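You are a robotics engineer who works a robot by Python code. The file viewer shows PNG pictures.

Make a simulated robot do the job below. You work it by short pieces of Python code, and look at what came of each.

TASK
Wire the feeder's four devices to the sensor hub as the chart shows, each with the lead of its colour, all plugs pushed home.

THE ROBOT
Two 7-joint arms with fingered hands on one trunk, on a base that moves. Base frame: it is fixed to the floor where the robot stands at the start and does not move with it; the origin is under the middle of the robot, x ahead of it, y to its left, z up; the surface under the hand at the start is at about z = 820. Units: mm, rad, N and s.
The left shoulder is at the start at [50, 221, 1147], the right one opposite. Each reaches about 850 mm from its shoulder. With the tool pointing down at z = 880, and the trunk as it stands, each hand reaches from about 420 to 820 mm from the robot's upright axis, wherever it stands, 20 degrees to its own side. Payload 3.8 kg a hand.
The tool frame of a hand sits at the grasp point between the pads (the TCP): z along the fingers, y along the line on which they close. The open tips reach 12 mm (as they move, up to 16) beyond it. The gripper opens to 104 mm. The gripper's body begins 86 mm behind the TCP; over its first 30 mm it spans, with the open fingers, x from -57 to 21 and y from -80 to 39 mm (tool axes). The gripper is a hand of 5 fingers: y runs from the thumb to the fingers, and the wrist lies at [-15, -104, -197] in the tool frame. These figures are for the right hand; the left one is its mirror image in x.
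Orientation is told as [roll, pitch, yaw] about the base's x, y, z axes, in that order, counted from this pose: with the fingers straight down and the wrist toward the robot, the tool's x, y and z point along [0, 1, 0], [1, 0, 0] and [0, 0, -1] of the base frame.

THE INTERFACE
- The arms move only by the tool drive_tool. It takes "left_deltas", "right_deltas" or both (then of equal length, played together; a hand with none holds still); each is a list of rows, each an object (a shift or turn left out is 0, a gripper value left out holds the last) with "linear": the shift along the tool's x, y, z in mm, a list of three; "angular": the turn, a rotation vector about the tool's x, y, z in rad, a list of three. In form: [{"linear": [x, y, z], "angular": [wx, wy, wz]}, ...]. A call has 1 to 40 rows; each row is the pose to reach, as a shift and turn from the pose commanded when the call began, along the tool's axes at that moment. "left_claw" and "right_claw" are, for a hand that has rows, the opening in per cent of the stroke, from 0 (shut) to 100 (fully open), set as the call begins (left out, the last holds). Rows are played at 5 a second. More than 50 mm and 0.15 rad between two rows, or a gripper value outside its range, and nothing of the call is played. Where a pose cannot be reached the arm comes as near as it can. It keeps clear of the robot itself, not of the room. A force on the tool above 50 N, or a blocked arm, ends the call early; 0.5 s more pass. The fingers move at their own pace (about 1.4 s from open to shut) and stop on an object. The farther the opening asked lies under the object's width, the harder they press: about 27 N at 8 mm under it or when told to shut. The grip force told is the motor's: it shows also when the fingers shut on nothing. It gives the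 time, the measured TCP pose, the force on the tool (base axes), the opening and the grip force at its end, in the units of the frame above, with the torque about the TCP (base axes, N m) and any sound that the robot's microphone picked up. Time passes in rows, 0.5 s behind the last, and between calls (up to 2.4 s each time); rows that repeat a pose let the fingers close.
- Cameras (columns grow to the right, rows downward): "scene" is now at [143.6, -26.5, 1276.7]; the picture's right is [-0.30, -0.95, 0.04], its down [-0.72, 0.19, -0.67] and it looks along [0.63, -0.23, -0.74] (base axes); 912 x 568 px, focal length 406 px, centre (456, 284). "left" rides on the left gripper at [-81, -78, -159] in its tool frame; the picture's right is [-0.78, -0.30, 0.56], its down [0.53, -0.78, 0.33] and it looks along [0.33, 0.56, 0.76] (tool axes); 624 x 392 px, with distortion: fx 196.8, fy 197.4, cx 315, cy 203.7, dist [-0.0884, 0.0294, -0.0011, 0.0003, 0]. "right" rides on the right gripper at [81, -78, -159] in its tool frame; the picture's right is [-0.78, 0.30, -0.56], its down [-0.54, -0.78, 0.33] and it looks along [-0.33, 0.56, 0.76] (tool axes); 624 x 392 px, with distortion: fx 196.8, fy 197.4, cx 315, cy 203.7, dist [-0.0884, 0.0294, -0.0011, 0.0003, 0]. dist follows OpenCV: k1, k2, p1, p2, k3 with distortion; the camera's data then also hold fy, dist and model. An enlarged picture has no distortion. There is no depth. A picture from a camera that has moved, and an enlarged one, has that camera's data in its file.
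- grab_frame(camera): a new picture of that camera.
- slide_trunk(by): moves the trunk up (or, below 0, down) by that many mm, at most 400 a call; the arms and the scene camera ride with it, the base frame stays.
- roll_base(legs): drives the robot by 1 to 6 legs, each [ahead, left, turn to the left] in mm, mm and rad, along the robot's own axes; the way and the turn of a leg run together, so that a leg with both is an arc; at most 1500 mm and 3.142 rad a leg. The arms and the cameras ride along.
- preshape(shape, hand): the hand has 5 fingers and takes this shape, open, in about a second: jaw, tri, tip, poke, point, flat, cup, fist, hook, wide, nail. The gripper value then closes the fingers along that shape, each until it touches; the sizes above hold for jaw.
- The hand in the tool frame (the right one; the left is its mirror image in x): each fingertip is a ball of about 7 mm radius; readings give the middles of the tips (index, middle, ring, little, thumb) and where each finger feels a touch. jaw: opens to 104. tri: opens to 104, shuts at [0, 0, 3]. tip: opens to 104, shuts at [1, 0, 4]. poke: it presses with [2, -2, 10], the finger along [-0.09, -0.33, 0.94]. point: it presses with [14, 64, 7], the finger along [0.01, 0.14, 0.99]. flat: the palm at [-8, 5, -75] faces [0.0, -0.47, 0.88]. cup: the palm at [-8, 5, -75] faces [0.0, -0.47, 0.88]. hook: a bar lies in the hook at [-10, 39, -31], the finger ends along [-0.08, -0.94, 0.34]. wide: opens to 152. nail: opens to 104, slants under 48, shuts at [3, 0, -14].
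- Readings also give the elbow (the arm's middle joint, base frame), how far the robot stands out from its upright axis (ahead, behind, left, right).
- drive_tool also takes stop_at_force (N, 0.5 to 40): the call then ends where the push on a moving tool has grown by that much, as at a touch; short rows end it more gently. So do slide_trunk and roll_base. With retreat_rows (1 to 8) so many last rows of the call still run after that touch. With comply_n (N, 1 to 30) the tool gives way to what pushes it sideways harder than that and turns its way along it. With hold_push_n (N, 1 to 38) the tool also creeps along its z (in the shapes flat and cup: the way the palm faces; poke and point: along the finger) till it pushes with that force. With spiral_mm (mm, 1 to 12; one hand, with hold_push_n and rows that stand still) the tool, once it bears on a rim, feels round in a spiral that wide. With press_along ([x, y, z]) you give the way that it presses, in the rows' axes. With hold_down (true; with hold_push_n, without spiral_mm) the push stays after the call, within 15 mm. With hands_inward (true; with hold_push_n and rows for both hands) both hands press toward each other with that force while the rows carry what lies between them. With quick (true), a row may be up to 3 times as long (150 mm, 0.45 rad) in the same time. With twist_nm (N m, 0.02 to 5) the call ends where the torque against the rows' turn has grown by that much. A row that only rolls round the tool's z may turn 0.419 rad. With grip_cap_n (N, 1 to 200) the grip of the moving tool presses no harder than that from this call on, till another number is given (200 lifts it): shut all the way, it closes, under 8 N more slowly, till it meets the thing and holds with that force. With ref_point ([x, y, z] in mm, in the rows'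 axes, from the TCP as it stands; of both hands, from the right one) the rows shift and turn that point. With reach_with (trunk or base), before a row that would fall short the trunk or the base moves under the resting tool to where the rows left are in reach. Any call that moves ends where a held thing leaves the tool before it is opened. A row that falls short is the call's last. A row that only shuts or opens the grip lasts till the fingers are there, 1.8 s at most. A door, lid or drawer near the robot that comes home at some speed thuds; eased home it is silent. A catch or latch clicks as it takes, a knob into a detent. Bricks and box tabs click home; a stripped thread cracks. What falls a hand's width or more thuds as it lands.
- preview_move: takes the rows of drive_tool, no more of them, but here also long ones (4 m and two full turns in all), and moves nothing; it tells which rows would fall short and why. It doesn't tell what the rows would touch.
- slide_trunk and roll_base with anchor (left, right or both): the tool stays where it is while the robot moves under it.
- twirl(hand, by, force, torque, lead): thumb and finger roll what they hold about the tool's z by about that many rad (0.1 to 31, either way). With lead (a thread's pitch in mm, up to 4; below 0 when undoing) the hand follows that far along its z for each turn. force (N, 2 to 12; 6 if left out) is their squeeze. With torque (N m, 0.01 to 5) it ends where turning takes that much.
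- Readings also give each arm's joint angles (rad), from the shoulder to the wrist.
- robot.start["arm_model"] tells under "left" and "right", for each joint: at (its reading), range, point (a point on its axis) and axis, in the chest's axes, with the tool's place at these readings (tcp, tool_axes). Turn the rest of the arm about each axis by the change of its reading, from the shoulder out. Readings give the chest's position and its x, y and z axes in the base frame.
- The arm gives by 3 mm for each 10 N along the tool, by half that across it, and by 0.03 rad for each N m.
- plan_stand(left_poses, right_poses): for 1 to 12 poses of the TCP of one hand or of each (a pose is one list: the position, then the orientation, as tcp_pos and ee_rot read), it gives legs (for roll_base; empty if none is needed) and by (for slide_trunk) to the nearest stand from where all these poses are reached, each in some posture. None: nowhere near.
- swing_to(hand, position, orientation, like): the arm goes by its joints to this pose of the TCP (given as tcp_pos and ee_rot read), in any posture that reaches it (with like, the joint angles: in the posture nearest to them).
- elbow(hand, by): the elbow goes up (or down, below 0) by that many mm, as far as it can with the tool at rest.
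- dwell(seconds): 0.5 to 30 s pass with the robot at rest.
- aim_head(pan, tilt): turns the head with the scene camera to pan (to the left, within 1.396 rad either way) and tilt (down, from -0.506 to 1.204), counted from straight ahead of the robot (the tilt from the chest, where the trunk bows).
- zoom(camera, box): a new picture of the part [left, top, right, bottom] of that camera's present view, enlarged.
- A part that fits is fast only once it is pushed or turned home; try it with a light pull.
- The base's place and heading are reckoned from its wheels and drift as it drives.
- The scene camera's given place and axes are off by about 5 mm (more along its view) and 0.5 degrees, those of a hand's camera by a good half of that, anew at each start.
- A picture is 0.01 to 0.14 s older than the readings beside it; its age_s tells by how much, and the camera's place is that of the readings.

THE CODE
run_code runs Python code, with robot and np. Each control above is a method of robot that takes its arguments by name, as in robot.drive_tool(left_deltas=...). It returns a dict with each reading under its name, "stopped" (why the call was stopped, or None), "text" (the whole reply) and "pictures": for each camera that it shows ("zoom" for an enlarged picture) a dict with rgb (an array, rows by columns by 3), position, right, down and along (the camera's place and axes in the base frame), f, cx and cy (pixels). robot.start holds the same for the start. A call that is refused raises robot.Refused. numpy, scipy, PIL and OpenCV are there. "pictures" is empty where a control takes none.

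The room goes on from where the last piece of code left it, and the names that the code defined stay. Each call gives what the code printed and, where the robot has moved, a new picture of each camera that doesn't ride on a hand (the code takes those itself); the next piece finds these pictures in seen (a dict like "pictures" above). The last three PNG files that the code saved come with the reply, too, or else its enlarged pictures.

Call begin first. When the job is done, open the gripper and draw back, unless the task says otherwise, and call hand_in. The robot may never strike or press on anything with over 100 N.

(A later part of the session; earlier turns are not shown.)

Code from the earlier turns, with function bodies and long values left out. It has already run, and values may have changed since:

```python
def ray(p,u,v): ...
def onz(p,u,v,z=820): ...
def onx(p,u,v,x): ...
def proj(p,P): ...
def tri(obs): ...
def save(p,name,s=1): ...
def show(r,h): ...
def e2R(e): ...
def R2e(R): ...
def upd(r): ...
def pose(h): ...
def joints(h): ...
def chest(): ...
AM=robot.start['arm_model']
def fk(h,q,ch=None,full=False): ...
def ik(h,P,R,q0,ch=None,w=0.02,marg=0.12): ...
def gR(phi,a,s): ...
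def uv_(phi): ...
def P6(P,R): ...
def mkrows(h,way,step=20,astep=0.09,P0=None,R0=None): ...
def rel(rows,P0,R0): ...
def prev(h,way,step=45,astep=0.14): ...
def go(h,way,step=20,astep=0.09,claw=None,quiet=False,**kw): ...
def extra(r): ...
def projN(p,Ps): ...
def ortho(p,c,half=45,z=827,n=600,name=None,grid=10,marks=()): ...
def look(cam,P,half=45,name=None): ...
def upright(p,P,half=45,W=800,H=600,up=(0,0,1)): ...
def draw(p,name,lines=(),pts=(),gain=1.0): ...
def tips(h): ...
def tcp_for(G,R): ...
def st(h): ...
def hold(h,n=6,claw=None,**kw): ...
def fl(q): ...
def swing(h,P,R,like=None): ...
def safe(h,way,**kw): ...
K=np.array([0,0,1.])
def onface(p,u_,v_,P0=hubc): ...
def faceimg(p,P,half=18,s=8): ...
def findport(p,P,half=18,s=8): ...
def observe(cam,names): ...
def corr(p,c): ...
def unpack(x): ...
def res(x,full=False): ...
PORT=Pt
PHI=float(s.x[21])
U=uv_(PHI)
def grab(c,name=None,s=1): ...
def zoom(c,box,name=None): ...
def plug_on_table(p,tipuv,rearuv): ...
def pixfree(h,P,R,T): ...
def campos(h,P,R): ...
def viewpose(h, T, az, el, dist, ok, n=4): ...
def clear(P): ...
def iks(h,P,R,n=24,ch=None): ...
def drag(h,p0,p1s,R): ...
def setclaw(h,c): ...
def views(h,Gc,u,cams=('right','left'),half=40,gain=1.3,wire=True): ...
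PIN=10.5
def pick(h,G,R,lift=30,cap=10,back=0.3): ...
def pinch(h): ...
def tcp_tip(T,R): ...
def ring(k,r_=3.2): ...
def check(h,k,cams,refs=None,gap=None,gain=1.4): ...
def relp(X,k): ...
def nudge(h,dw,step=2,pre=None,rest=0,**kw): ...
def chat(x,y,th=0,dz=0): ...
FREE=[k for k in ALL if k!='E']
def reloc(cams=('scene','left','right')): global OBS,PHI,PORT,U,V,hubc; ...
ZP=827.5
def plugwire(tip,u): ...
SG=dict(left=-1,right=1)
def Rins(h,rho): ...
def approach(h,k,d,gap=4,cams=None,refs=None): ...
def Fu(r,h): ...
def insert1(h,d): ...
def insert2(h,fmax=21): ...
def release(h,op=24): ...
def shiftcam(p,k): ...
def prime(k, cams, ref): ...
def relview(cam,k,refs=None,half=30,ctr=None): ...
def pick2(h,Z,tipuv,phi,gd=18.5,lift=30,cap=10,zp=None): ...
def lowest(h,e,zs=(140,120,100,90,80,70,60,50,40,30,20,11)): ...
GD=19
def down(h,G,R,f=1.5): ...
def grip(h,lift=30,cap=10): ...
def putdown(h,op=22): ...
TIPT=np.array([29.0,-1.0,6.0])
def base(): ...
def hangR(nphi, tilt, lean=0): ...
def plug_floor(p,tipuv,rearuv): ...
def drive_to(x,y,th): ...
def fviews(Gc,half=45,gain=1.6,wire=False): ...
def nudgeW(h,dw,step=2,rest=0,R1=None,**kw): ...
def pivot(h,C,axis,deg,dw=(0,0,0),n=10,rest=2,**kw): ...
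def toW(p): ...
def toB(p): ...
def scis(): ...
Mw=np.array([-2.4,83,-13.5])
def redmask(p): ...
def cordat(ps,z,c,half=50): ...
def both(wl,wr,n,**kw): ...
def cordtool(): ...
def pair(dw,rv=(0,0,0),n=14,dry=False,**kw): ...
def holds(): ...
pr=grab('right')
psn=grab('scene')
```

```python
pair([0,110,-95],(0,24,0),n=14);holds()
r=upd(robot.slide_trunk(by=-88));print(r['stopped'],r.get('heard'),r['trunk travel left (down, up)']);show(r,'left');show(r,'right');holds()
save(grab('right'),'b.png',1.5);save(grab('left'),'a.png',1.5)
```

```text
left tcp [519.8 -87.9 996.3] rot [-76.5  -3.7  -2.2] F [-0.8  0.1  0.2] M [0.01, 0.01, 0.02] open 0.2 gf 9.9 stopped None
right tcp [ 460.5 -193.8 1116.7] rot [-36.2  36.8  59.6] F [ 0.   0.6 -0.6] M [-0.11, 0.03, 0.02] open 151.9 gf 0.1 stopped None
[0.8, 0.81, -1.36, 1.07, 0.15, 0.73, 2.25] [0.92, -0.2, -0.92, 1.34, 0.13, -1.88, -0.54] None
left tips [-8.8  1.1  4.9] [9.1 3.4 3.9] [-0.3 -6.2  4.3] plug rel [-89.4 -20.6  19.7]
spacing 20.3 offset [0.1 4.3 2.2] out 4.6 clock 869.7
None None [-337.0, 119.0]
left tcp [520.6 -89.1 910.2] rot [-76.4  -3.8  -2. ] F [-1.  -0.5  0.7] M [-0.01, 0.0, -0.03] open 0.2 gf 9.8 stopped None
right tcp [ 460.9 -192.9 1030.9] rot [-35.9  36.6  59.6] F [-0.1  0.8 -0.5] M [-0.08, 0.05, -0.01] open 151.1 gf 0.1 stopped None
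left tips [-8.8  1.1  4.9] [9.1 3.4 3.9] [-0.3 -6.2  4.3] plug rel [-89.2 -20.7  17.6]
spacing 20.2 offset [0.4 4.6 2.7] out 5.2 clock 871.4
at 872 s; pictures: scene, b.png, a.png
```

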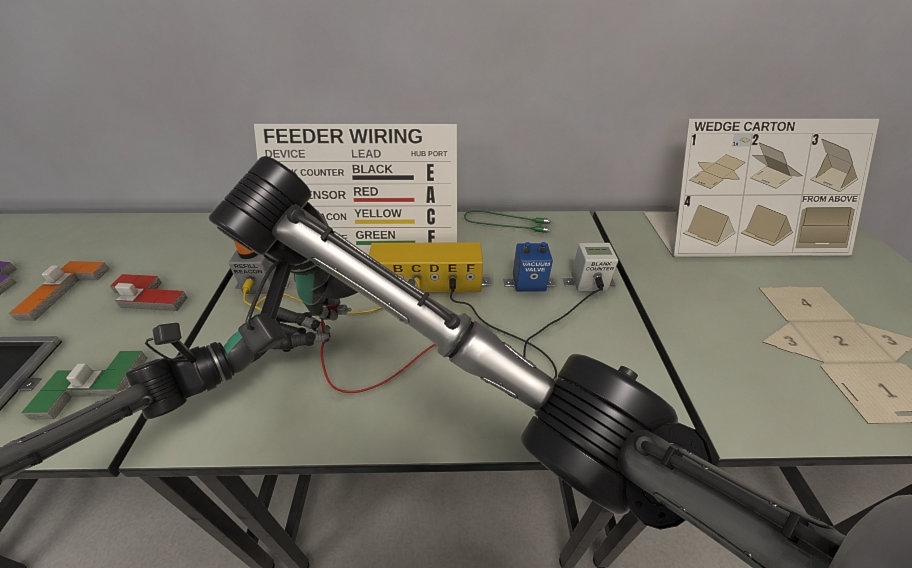

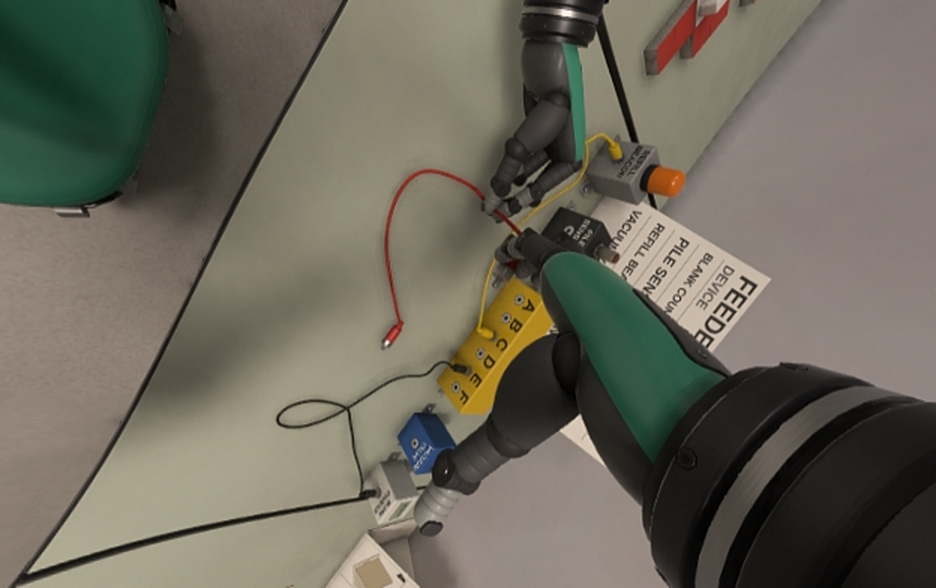

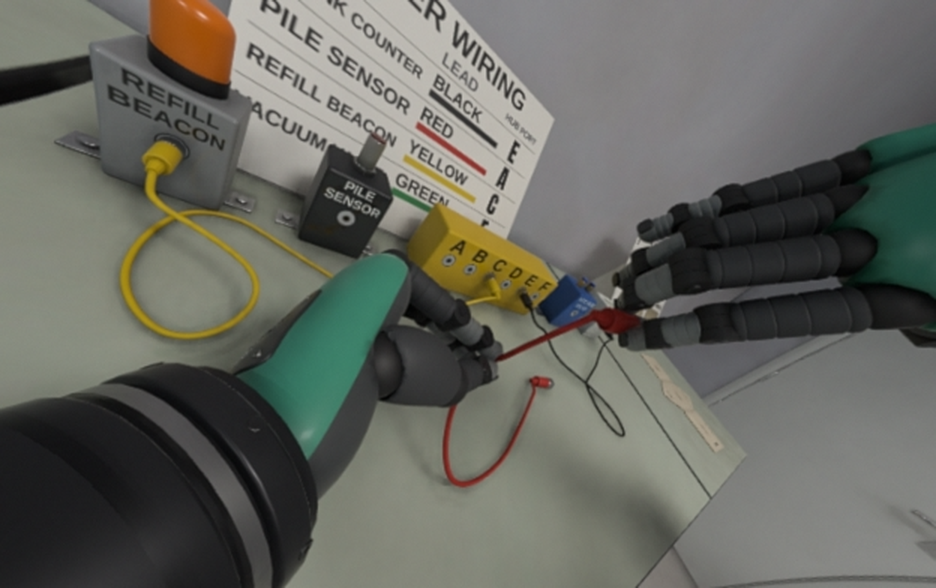

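```python
r=hold('left',4,50,grip_cap_n=10);scis()
PL,RL=pose('left');P,R=pose('right')
R2=hangR(-95,20,3)
both((PL+[-10,70,5],RL),(P+[10,-5,-25],R),5)
PL,RL=pose('left')
both((PL+[-20,70,70],RL),(np.array([540,-120,850])-R2@Mw,R2),12)
scis();print(tips('right')[:3])
save(grab('right'),'b.png',1.5);save(grab('left'),'a.png',1.5)
```

```text
spacing 20.2 offset [0.4 4.6 1.8] out 4.5 clock 873.5
left tcp [509.6 -21.3 913.7] rot [-76.3  -3.7  -1.9] F [-0.5 -1.  -0.8] M [0.0, -0.03, 0.04] open 51.9 gf 0.1 stopped None
right tcp [ 470.2 -198.1 1005.5] rot [-35.9  36.6  59.7] F [-0.1  1.5  0.4] M [-0.04, 0.01, 0.01] open 151.7 gf 0.1 stopped None
left tcp [490.4  51.2 983.1] rot [-76.5  -3.7  -2.1] F [-0.5  0.5  0.5] M [0.02, 0.01, 0.0] open 51.9 gf 0.0 stopped None
right tcp [ 512.8 -184.   897.2] rot [-32.3  43.7  62.9] F [-0.4  0.9 -0.2] M [0.0, -0.02, -0.06] open 151.6 gf 0.0 stopped None
spacing 20.2 offset [0.7 4.8 2.2] out 4.9 clock 878.5
[[ 529.9 -119.8  845.7]
 [ 549.  -121.3  852.3]
 [ 560.5 -119.8  861.1]]
at 879 s; pictures: scene, b.png, a.png
```

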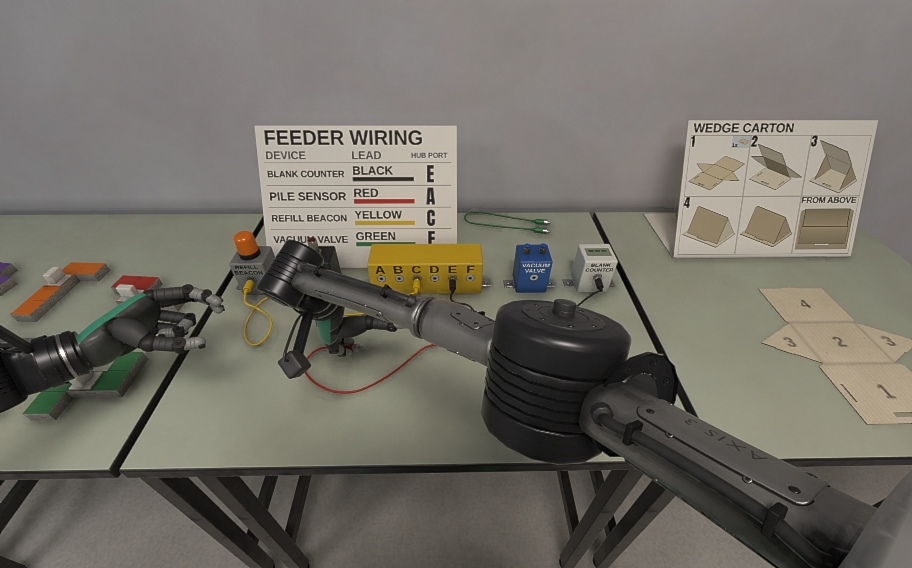

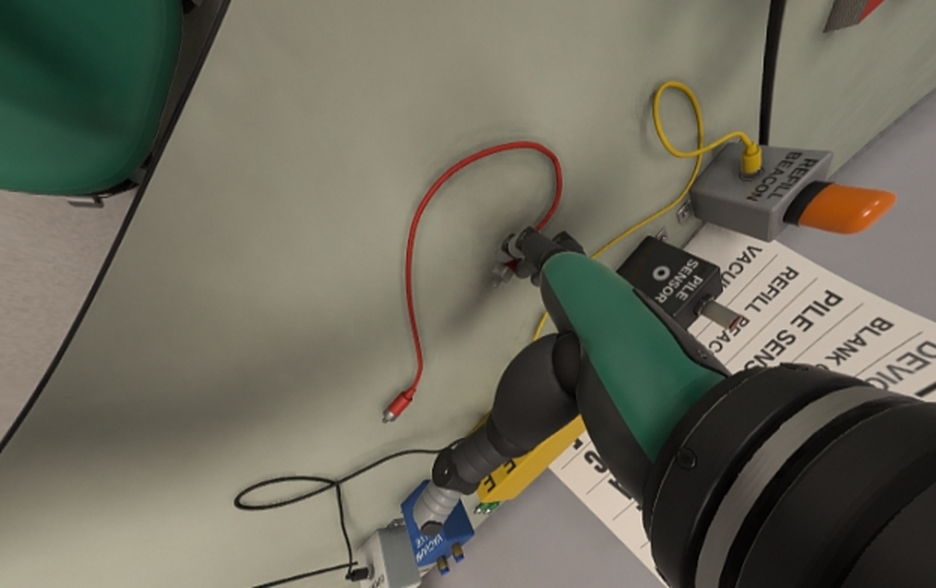

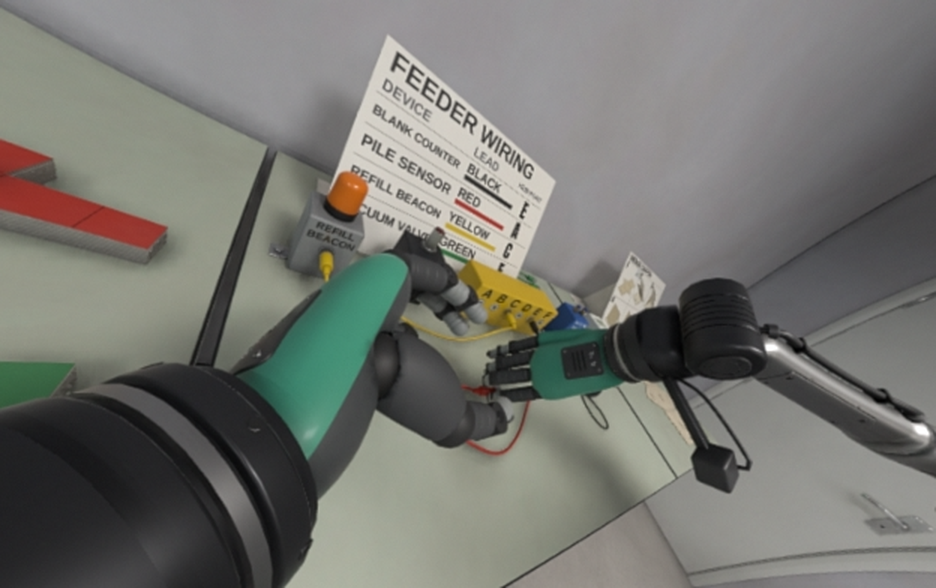

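```python
nudgeW('right',[0,0,-8],step=2,stop_at_force=3)
r=upd(robot.preshape(shape='cup',hand='right'));print(r.get('right_touch'),r.get('heard'),tips('right')[:2],r['right_wrist_force'])
nudgeW('right',[0,0,35],step=5)
save(grab('right'),'b.png',1.5)
```

```text
moved [ 2.1 -1.3 -7. ] F [ 0.5 -0.4 -0.9] stopped None heard None q4 0.559
   tips_t [[7.8, 81.9, -14.1], [-12.4, 83.3, -12.8]] touch [[4.9, 88.2, -10.9], [-9.1, 87.7, -10.6], None, None, None] z [839.3 845.3]
None None [[523.5 -99.4 832.5]
 [555.7 -98.6 832.3]] [-1.0, 0.0, -1.1]
moved [-0.2  0.9 34.4] F [ 0.4  0.3 -0.1] stopped None heard None q4 0.682
   tips_t [[19.3, 98.0, -28.5], [-10.0, 107.2, -20.1]] touch None z [866.9 866.8]
at 883 s; pictures: scene, b.png
```

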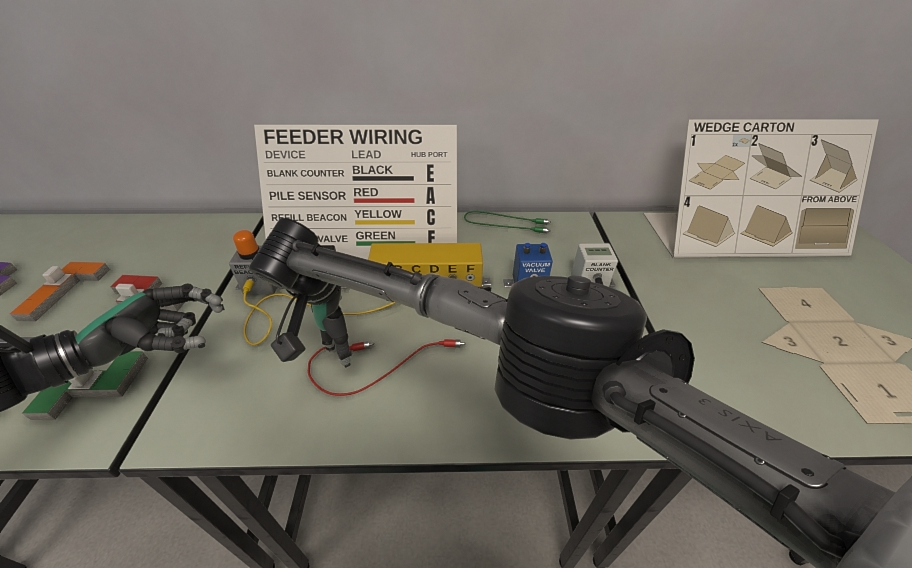

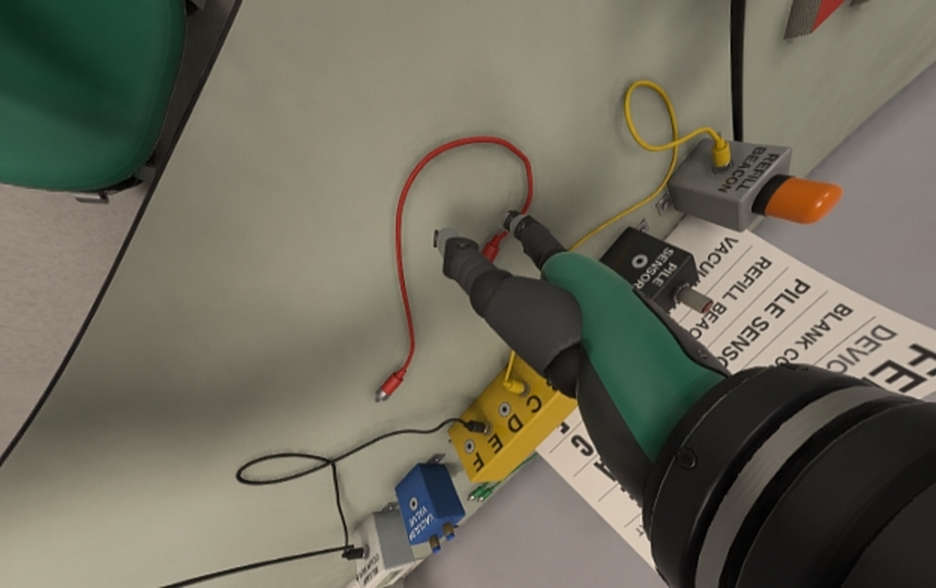

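```python
P,R=pose('right')
safe('right',[(P+[0,-20,70],R),(np.array([480,-470,1020.]),gR(90,0,1))],step=25,astep=0.12)
upd(robot.preshape(shape='tri',hand='right'))
print(PORT,FREE,TIPT,SG,GD,PIN,PHI)
```

```text
right tcp [ 478.8 -468.7 1020.6] rot [-0.1 -0.3 -0.1] F [-0.5  1.   0.7] M [0.03, -0.01, 0.03] open 57.5 gf 0.0 stopped None
   q [0.99, 1.06, -1.0, 2.03, 0.81, -1.29, 0.91] elbow [140.9, -715.5, 1181.2]
{'A': array([ 690.1, -153.3,  864.7]), 'B': array([ 687.9, -189.1,  864.7]), 'C': array([ 685.6, -225. ,  864.7]), 'D': array([ 683.3, -260.9,  864.7]), 'E': array([ 681.1, -296.8,  864.7]), 'F': array([ 678.8, -332.7,  864.7]), 'pile': array([698.3, -24.1, 865. ]), 'beacon': array([707. , 104.7, 864.8]), 'valve': array([ 670.8, -462.6,  864.3]), 'counter': array([ 663.5, -593.4,  864.2])} ['A', 'B', 'C', 'D', 'F', 'pile', 'beacon', 'valve', 'counter'] [29. -1.  6.] {'left': -1, 'right': 1} 19 10.5 -3.626935934704509
at 890 s; pictures: scene
```

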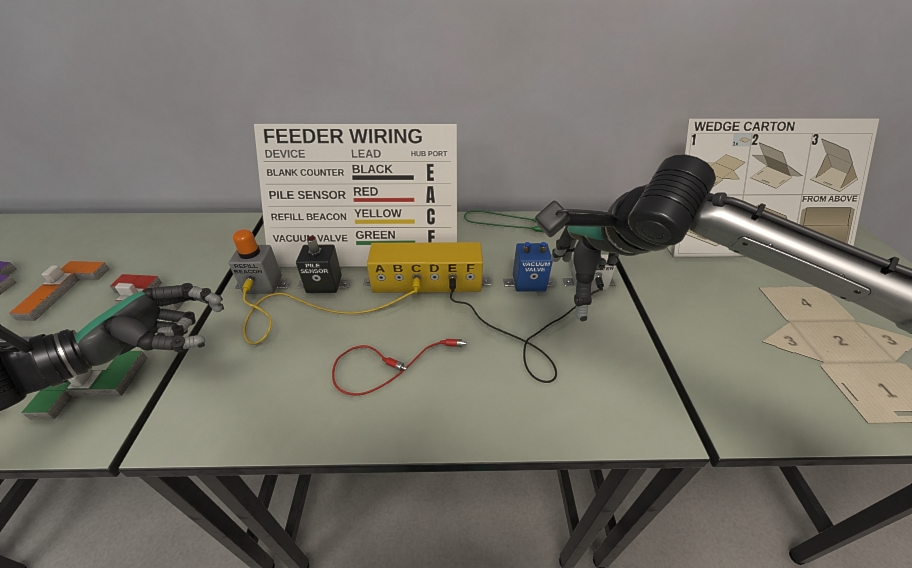

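```python
P,R=pose('left')
safe('left',[(P+[-30,0,40],R),(np.array([400,-20,1030.]),gR(-70,0,-1))],step=25,astep=0.12)
P,R=pose('right');safe('right',[(np.array([420,-500,1040.]),R)],step=25)
drive_to(146,-257,0)
upd(robot.aim_head(pan=0,tilt=0.8))
FREE=['A','B','D','F','pile','valve']
reloc();print(PORT,PHI)
p=look('scene',[520,-200,827],110,'a.png')
```

```text
!! short 65.2 0.962 None
left tcp [ 442.7   29.1 1025.6] rot [-52.9   0.5   3.9] F [-0.1 -1.2 -0.9] M [0.03, 0.02, -0.01] open 51.9 gf 0.1 stopped None
   q [0.93, 1.56, -1.26, 1.87, -0.6, 0.4, 3.02] elbow [26.7, 262.9, 1248.8]
right tcp [ 419.9 -499.9 1038.5] rot [-0.1 -0.2 -0.1] F [ 0.1  0.2 -0.3] M [-0.01, -0.03, 0.0] open 99.3 gf 0.0 stopped None
   q [0.92, 1.32, -0.94, 2.25, 0.91, -1.24, 0.95] elbow [82.1, -752.0, 1219.5]
base [143.8, -257.5, -0.0] None None
scene []
left [('A', -9.9, 10.0), ('B', -9.5, 9.4), ('D', -9.6, 7.2)]
right []
shift [  3.7 -18.2   0.   -5.3] rms 0.5196058424848039
{'A': array([ 694.3, -171.5,  864.7]), 'B': array([ 691.9, -207.4,  864.7]), 'C': array([ 689.4, -243.2,  864.7]), 'D': array([ 687. , -279.1,  864.7]), 'E': array([ 684.5, -315. ,  864.7]), 'F': array([ 682. , -350.9,  864.7]), 'pile': array([703.2, -42.3, 865. ]), 'beacon': array([712.5,  86.4, 864.8]), 'valve': array([ 673.3, -480.7,  864.4]), 'counter': array([ 665.3, -611.5,  864.2])} -3.9297876397642897
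at 897 s; pictures: scene, a.png
```

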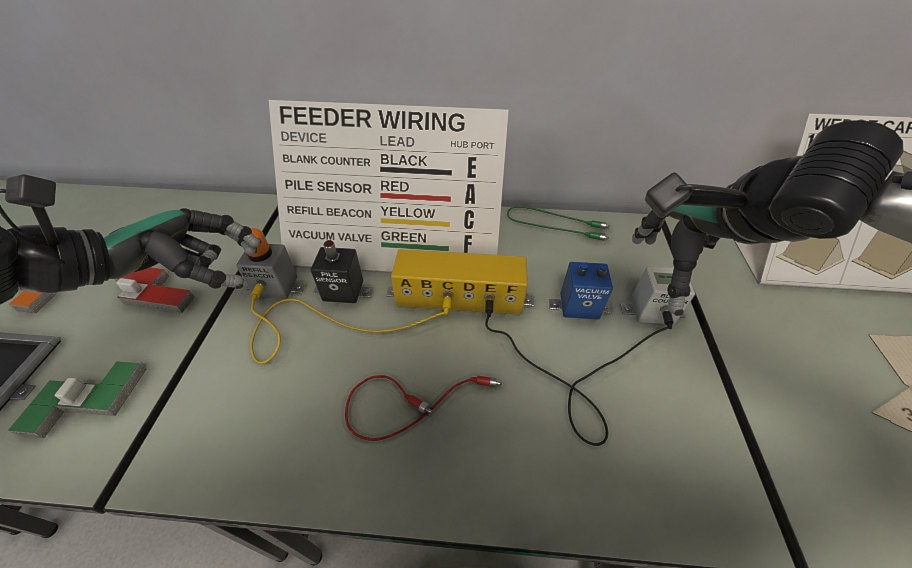

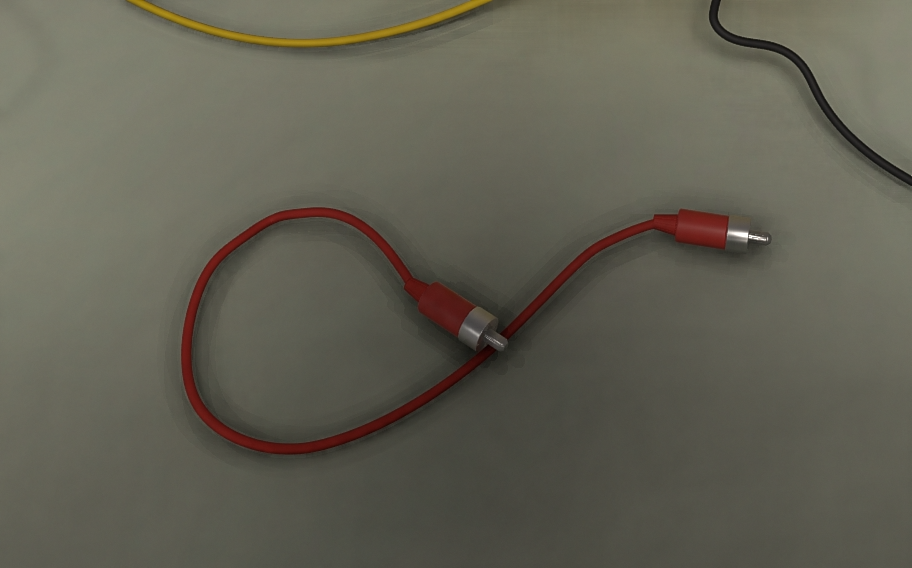

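```python
ta,ua,pa=plug_on_table(p,(501,345),(408,284))
tb,ub,pb=plug_on_table(p,(765,238),(654,222))
TIPT=np.array([-29,0,5.5])
Ga=ta-ua*(PIN+GD);Ra=gR(pa,0,-1)
sol=iks('left',Ga+K*100,Ra,n=30)
seen_=[]
for m,q,el in sol:
    if any(np.abs(q-s).max()<0.6 for s in seen_): continue
    seen_.append(q);qq=q.copy();mm=9;rg=np.array(AM['left']['range']);bad=0
    P1=tcp_tip(PORT['A']-U*5,Rins('left',10))
    for s in np.linspace(0,1,10):
        qq,e,ea=ik('left',(Ga+K*40)*(1-s)+P1*s,gR(pa*(1-s)+PHI*s,0,-1),qq);mm=min(mm,np.minimum(qq-rg[:,0],rg[:,1]-qq).min());bad=max(bad,e,ea*100)
    print(round(m,2),fl(q),el,'->',fl(qq),round(mm,2),round(bad,1))
print(pose('left'),joints('left'))
```

```text
tipball [ 494.5 -219.1  827.5] len 46.3 phi -123.4
tipball [ 541.3 -325.8  827.5] len 46.2 phi -98.8
0.23 [0.42, 0.78, -0.86, 2.28, 0.5, -1.25, 0.53] [ 266.2  152.4 1064.5] -> [0.62, -0.28, -0.35, 1.08, -0.67, -1.89, 1.78] 0.12 3.8
0.23 [1.37, 0.94, -1.81, 2.28, 0.59, -0.95, 1.07] [ 352.5  181.8 1210.2] -> [1.16, 0.13, -1.47, 1.07, 0.74, -1.89, 2.42] 0.12 0.0
0.23 [1.48, 0.92, -1.93, 2.28, -2.55, 0.92, -2.01] [ 360.9  178.1 1228.4] -> [1.26, 0.14, -1.64, 1.07, -2.22, 1.82, -0.66] 0.12 0.4
0.12 [1.99, 0.66, -2.45, 2.28, 0.5, -0.71, 1.61] [ 398.2  126.9 1332.6] -> [1.4, 0.11, -1.89, 1.07, 1.18, -1.71, 2.55] 0.13 0.0
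(array([ 609.2,   22.1, 1025.8]), array([[-0. ,  1. ,  0.1],
       [ 0.6,  0.1, -0.8],
       [-0.8, -0. , -0.6]])) [ 0.9  1.6 -1.3  1.9 -0.6  0.4  3. ]
at 897 s; pictures: none, as the robot has not moved
```

```python
P,R=pose('left')
safe('left',[(np.array([520,0,1060.]),R)],step=25)
swing('left',np.array([520,-150,980.]),gR(-100,0,-1),like=[1.2,0.9,-1.6,2.2,0.6,-1.0,1.3])
setclaw('left',25)
safe('right',[(np.array([600,-520,1040.]),gR(60,30,1))],step=25)
print(prev('right',[(np.array([690,-480,1015.]),gR(20,60,-1))])[:300])
print(joints('right'),pose('right'))
```

```text
left tcp [ 518.6    0.  1059.3] rot [-52.9   0.5   4.1] F [ 0.  -0.7 -0.5] M [-0.04, 0.01, 0.01] open 51.9 gf 0.1 stopped None
   q [0.89, 1.88, -1.29, 2.24, -0.37, 0.3, 2.84] elbow [123.2, 250.2, 1311.5]
left tcp [ 519.4 -149.6  978.4] rot [  0.1   0.  -10.2] F [0.4 0.1 0.4] M [-0.04, -0.01, 0.01] open 52.1 gf 0.0 stopped None
   q [1.23, 1.03, -1.52, 2.4, 0.61, -1.31, 1.29] elbow [326.5, 201.2, 1202.1]
right tcp [ 599.8 -521.2 1039.3] rot [ 29.9  -0.2 -30. ] F [ 0.1  0.3 -0.1] M [0.0, 0.04, 0.0] open 99.1 gf 0.0 stopped None
   q [0.76, 1.53, -0.92, 2.3, 0.76, -0.89, 1.75] elbow [199.3, -769.2, 1249.3]
every row is in reach
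right fingertips at the last pose, as now bent (base frame): [[669.0, -425.0, 1006.0], [678.0, -421.0, 1021.0], [660.0, -498.0, 1064.0], [660.0, -499.0, 1077.0], [712.0, -535.0, 1014.0]]
[ 0.8  1.5 -0.9  2.3  0.8 -0.9  1.7] (array([ 599.8, -521.2, 1039.3]), array([[ 0.4,  0.9,  0.3],
       [ 0.8, -0.5,  0.4],
       [ 0.5,  0. , -0.9]]))
at 905 s; pictures: scene
```

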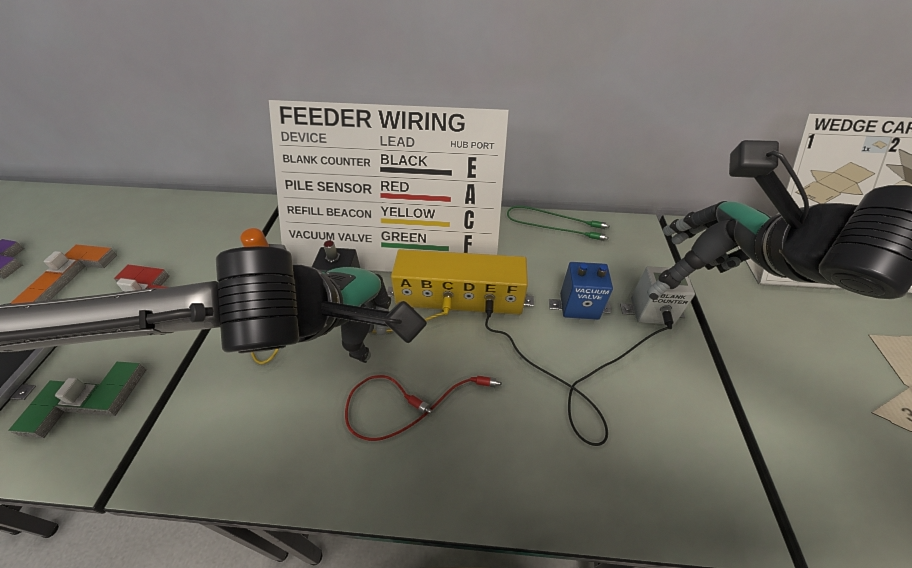

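```python
safe('right',[(np.array([690,-500,1020.]),gR(20,60,-1))],step=25,claw=20)
reloc();print(PORT['A'],PORT['pile'],PHI)
h='left';G=Ga;u=ua;phi=pa;R=gR(phi,0,-1)
safe(h,[(tcp_for(G,R)+K*70,R),(tcp_for(G,R)+K*22,R)],step=15)
hold(h,3)
Zs=views(h,G,u,cams=('left','scene'))
```

```text
right tcp [ 691.5 -499.  1019.8] rot [-59.9  -0.5 110. ] F [-0.4 -0.4  0. ] M [0.0, -0.01, 0.0] open 20.4 gf 0.1 stopped None
   q [1.4, 1.27, -1.68, 1.66, -0.36, 0.63, 0.37] elbow [272.9, -749.3, 1231.6]
scene [('A', 0.1, 1.1), ('B', 0.2, 0.9), ('D', 0.5, 0.0), ('F', 0.5, -0.9), ('valve', 0.0, -2.1)]
left [('A', -0.1, -3.2), ('B', -0.1, -3.4), ('D', -0.2, -4.0), ('F', -0.9, -4.9), ('valve', -2.6, -5.9)]
right [('D', -1.5, -2.1), ('F', 0.5, -2.9), ('valve', 2.5, -4.4)]
shift [-0.1  0.1 -1.4 -6.8] rms 1.813658950293838
[ 694.9 -171.4  863.3] [704.6 -42.3 863.6] -4.3193649210514184
left tcp [ 509.4 -196.5  853.4] rot [  0.    0.3 -33.5] F [ 0.  -0.2 -0.4] M [-0.01, 0.02, 0.0] open 25.5 gf 0.0 stopped None
   q [1.06, 0.89, -1.7, 2.13, 0.41, -0.9, 1.03] elbow [337.1, 171.5, 1153.4]
at 916 s; pictures: scene, a.png, b.png
```

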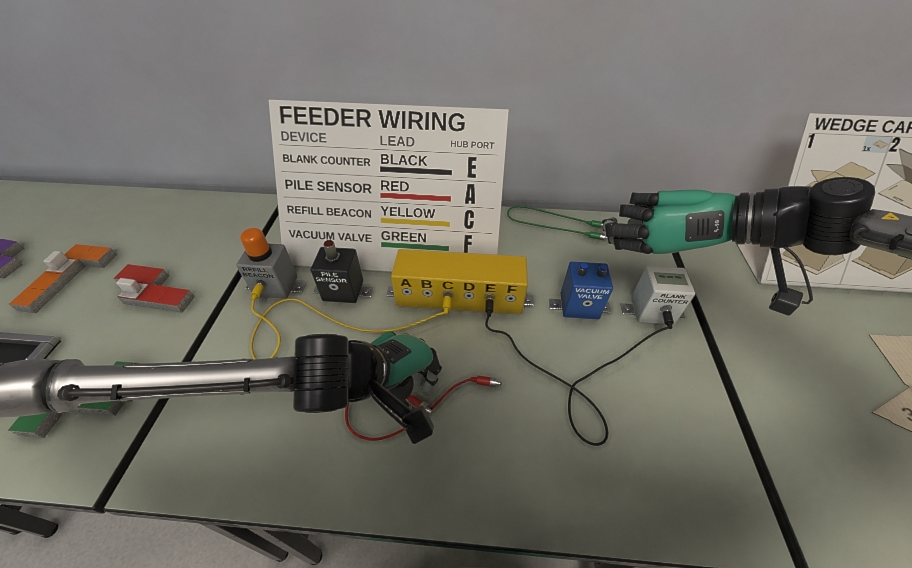

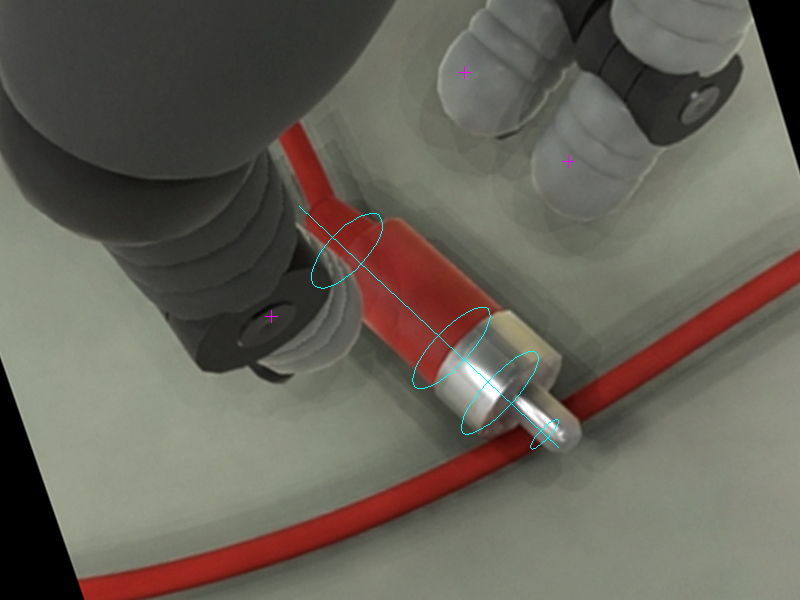

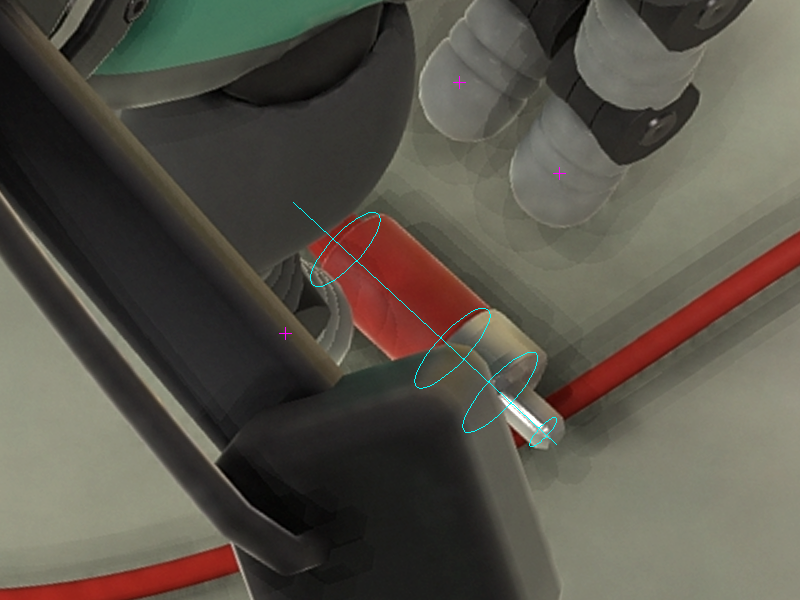

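```python
u=uv_(phi);G=onz(Zs[0],560,433,ZP)+u*(2.5-PIN-18.7);R=gR(phi,0,-1)
ok=down(h,G,R);print(ok)
if ok:
    grip(h,30,10)
    P,R=pose(h);tipm=P+R@TIPT
    Zs=[upright(look(c,tipm,45),tipm-u*15,35) for c in ('left','right')]
    for Z,n in zip(Zs,'ab'): draw(Z,n+'.png',plugwire(tipm,u),(),1.3)
```

```text
G [ 509.9 -198.7  827.5] delta [  0.5  -2.1 -22.7]
left tcp [ 510.6 -200.1  831.6] rot [ -0.1  -0.3 -33.5] F [0.  0.1 1.7] M [-0.02, -0.01, 0.0] open 25.6 gf 0.3 stopped stopped in row 16 (left hand): the force on the tool changed by as much as was asked; the commanded pose now lies on the row's line, as far along as the tool got
   tips [-8.9 20.3  4.2] [ -0.9 -21.3   4.1] touch [None, None, None, None, [-4.7, -23.3, 12.4]] open 25.6 gf 0.3
   off [ 0.7 -1.4  0.9]
True
   tips [-8.8 10.1  3.9] [ -0.2 -14.    3.1] touch [[-9.8, 5.1, 5.1], [9.5, 5.9, 3.8], None, None, [-0.1, -8.7, 3.9]] open 9.2 gf 9.8
   tips [-8.8 10.1  3.9] [ -0.2 -14.    3.1] touch [[-9.4, 5.1, 4.7], [9.2, 5.2, 3.8], None, None, [-0.1, -9.5, 2.8]] open 9.2 gf 9.7
None None
at 924 s; pictures: scene, a.png, b.png
```

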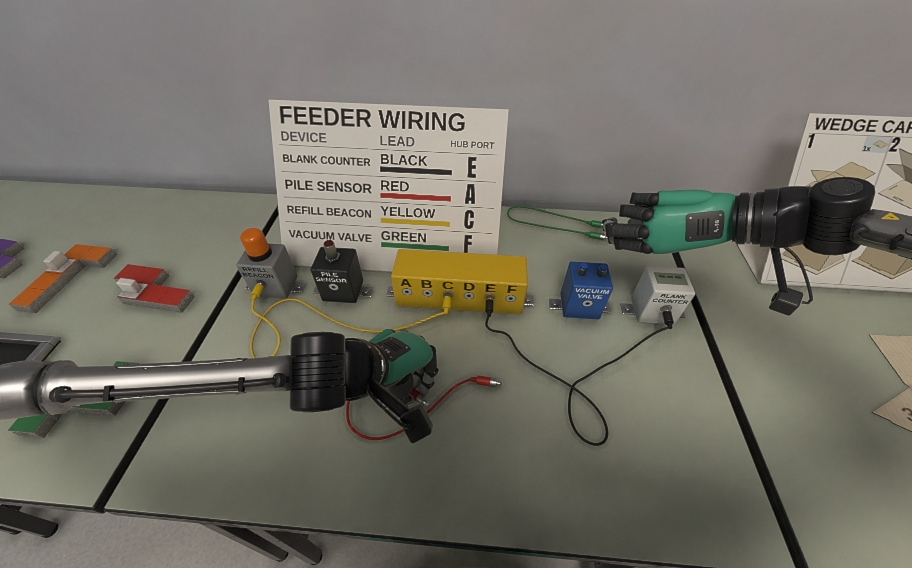

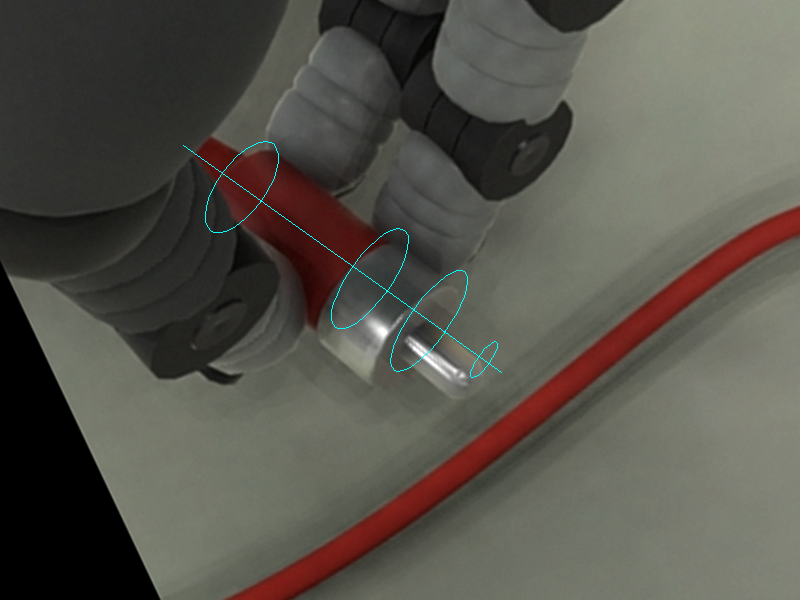

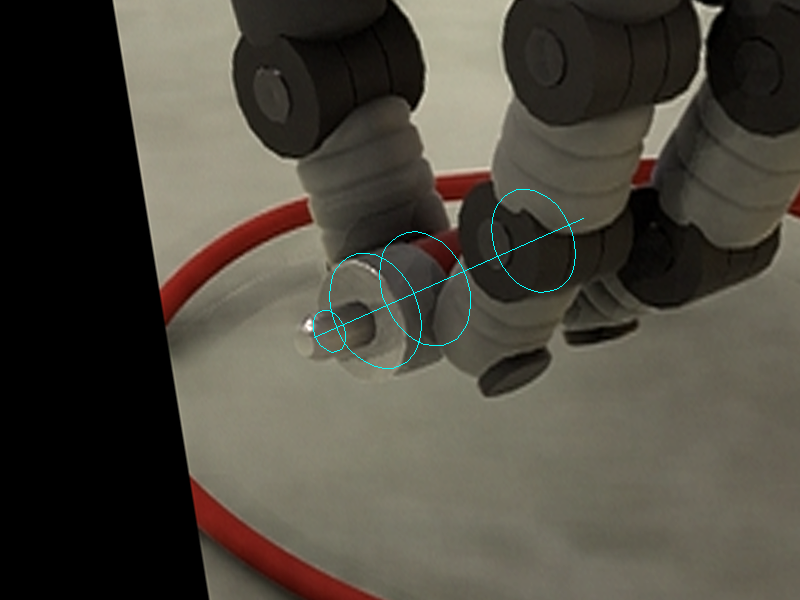

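```python
X,e=tri([(Zs[0],457,380),(Zs[1],313,335)]);P,R=pose(h);print(R.T@(X-P),e)
TIPT=np.array([-29,-2.5,5.5]);k='A';Ri=Rins(h,12)
way=[(P+[10,5,25],R),(np.array([590,-170,885.]),gR(-50,0,-1)),(tcp_tip(PORT[k]-U*45+K*5,Ri),Ri),(tcp_tip(PORT[k]-U*22,Ri),Ri)]
safe(h,way,step=12,astep=0.08);hold(h,3);st(h)
cams=('left','right');refs=['A','B']
Zs=check(h,k,cams,refs)
```

```text
[-25.4  -3.4   7.1] [0.1, 0.1]
left tcp [ 643.1 -164.2  869.7] rot [-0.2 11.9 85.5] F [ 0.1  0.6 -0.2] M [0.01, 0.03, 0.02] open 7.8 gf 9.8 stopped None
   q [0.92, 0.27, -1.11, 1.32, 0.56, -1.91, 2.31] elbow [397.3, 12.6, 1090.2]
   tips [-8.9  8.7  4.4] [ -0.2 -14.    3.1] touch [[-10.2, 5.1, 5.3], [9.7, 6.4, 4.8], None, None, [0.3, -10.0, 3.5]] open 7.8 gf 10.1
model tip rel port (u,v,z) [-23.7   0.    1.5]
left ref none 0 shift [0. 0. 0.]
right ref B 0.81 shift [-1.3  0.9  1.1]
at 933 s; pictures: scene, a.png, b.png
```

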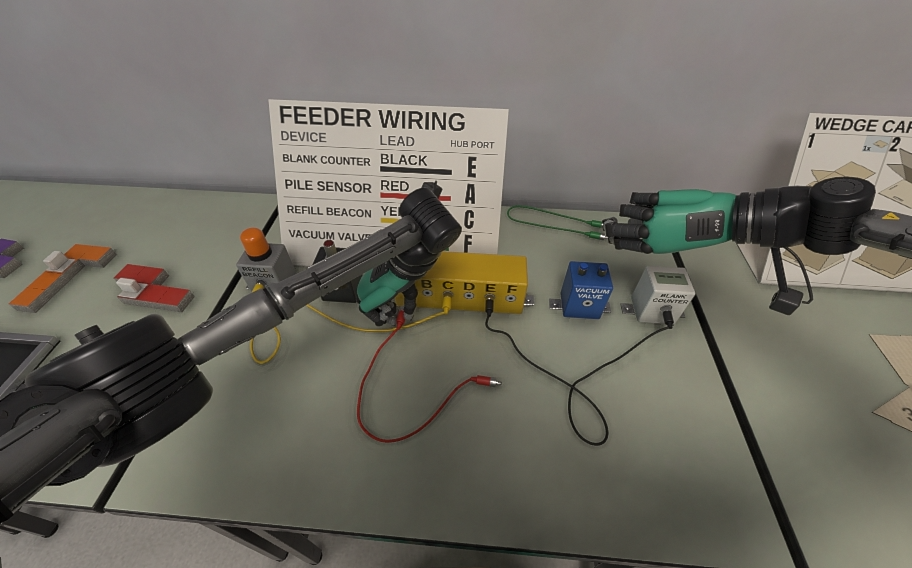

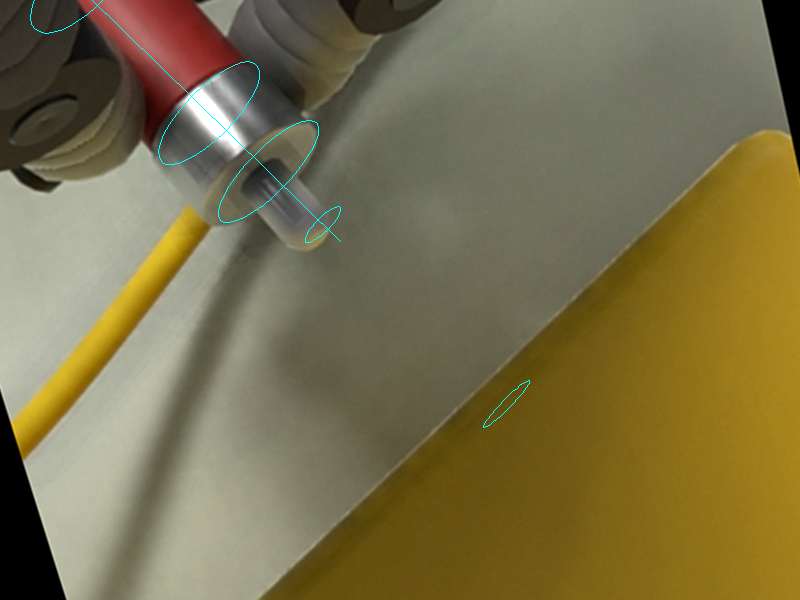

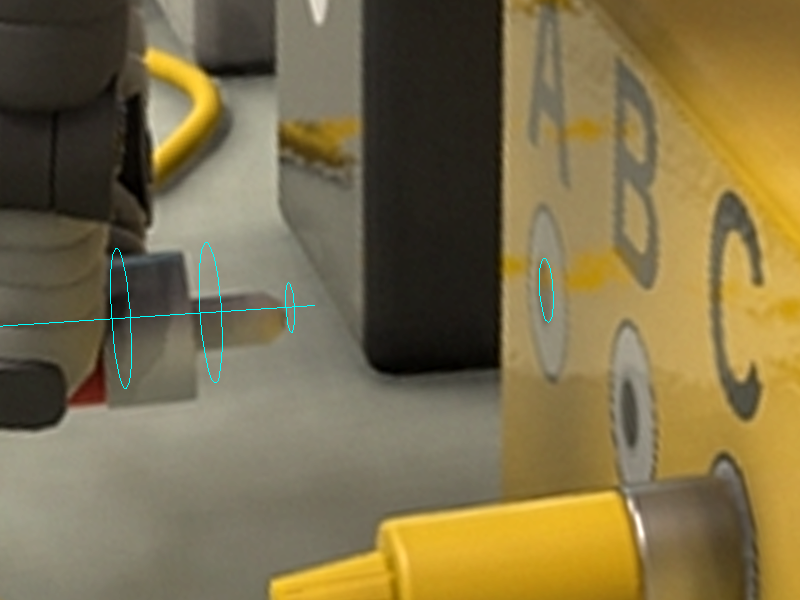

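```python
P,R=pose('right');safe('right',[(P+[-45,0,-5],R)],step=15)
cams=('scene','right')
Zs=check(h,k,cams,refs)
```

```text
right tcp [ 646.4 -498.5 1015. ] rot [-59.9  -0.5 109.7] F [-1.2 -0.5  0.1] M [0.01, 0.03, 0.02] open 20.4 gf 0.1 stopped None
   q [1.35, 1.4, -1.68, 1.83, -0.37, 0.57, 0.34] elbow [240.4, -762.5, 1238.3]
model tip rel port (u,v,z) [-24.   -0.2   0.5]
scene ref B 0.96 shift [-1.  -0.3 -0.9]
right ref B 0.82 shift [-0.6  0.3  0. ]
at 934 s; pictures: scene, a.png, b.png
```

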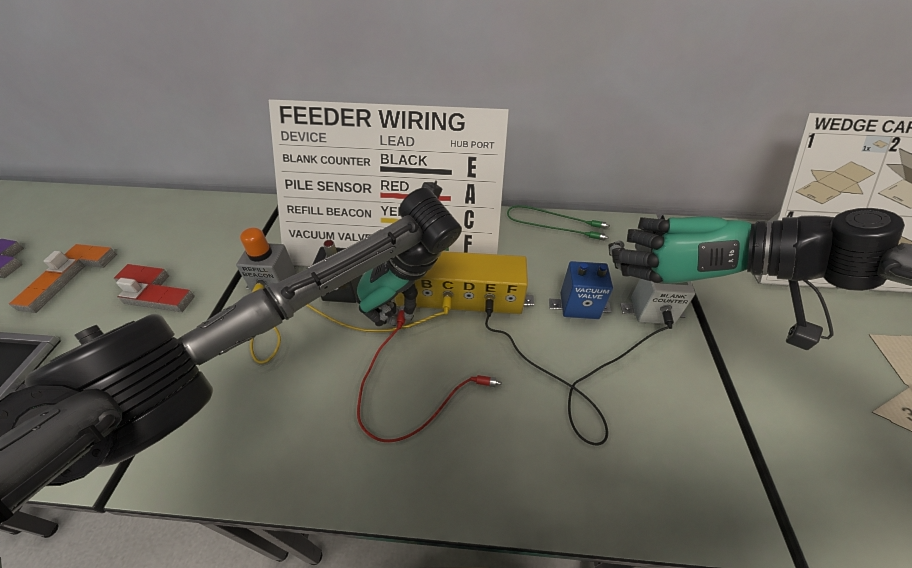

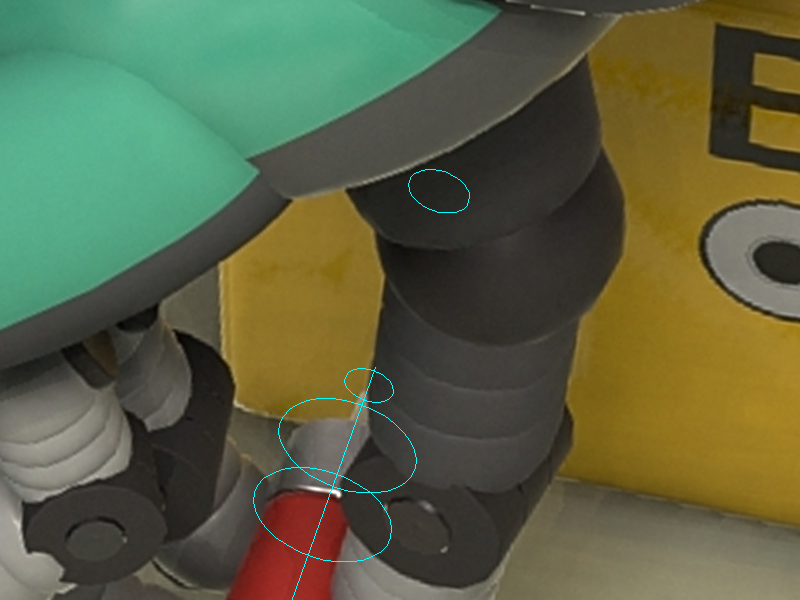

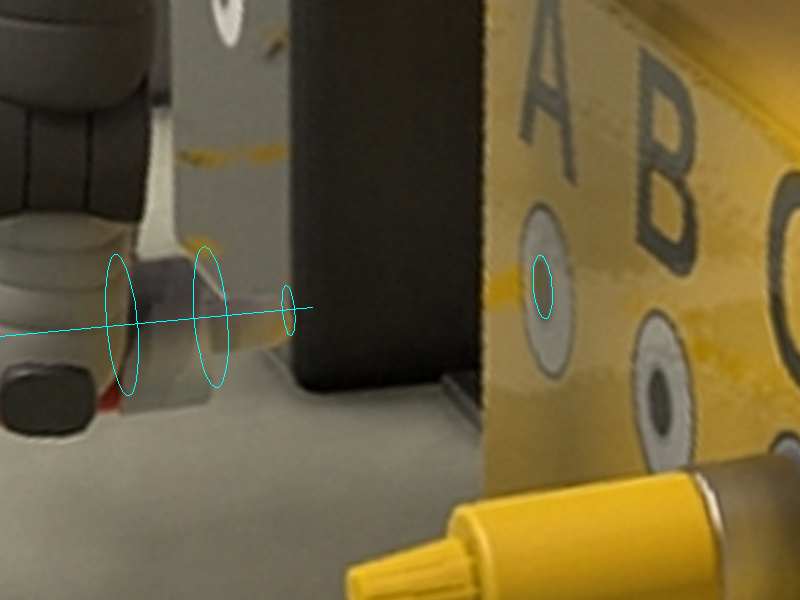

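```python
ZL=relview('left',k,['A'])
X,e=tri([(ZL,305,226),(Zs[1],270,320)]);d=relp(X,k);print(d,e)
d=np.array([d[0],0.2,-1.0])
cams=('scene','right','left')
Zs=approach(h,k,d,4,cams,['B'])
```

```text
left ref none 0 shift [0. 0. 0.]
[-28.2  -0.9  -0.8] [0.6, 0.6]
moved uvz [22.1 -0.5  0.5] F uvz [-0.2 -0.1  0. ] stopped None
   tips [-8.9  8.7  4.4] [ -0.2 -14.    3.1] touch [[-8.5, 4.0, 5.6], [8.7, 6.1, 4.8], None, None, [-0.4, -9.1, 4.3]] open 7.8 gf 10.1
   > left_touch: [[-8.5, 4.0, 5.6], [8.7, 6.1, 4.8], -, -, [-0.4, -9.1, 4.3]]
model tip rel port (u,v,z) [-1.9 -0.7  1. ]
scene ref B 0.97 shift [-0.9 -0.4 -0.8]
right ref B 0.82 shift [-1.2  0.5 -0. ]
left ref none 0 shift [0. 0. 0.]
at 938 s; pictures: scene, a.png, b.png, c.png
```

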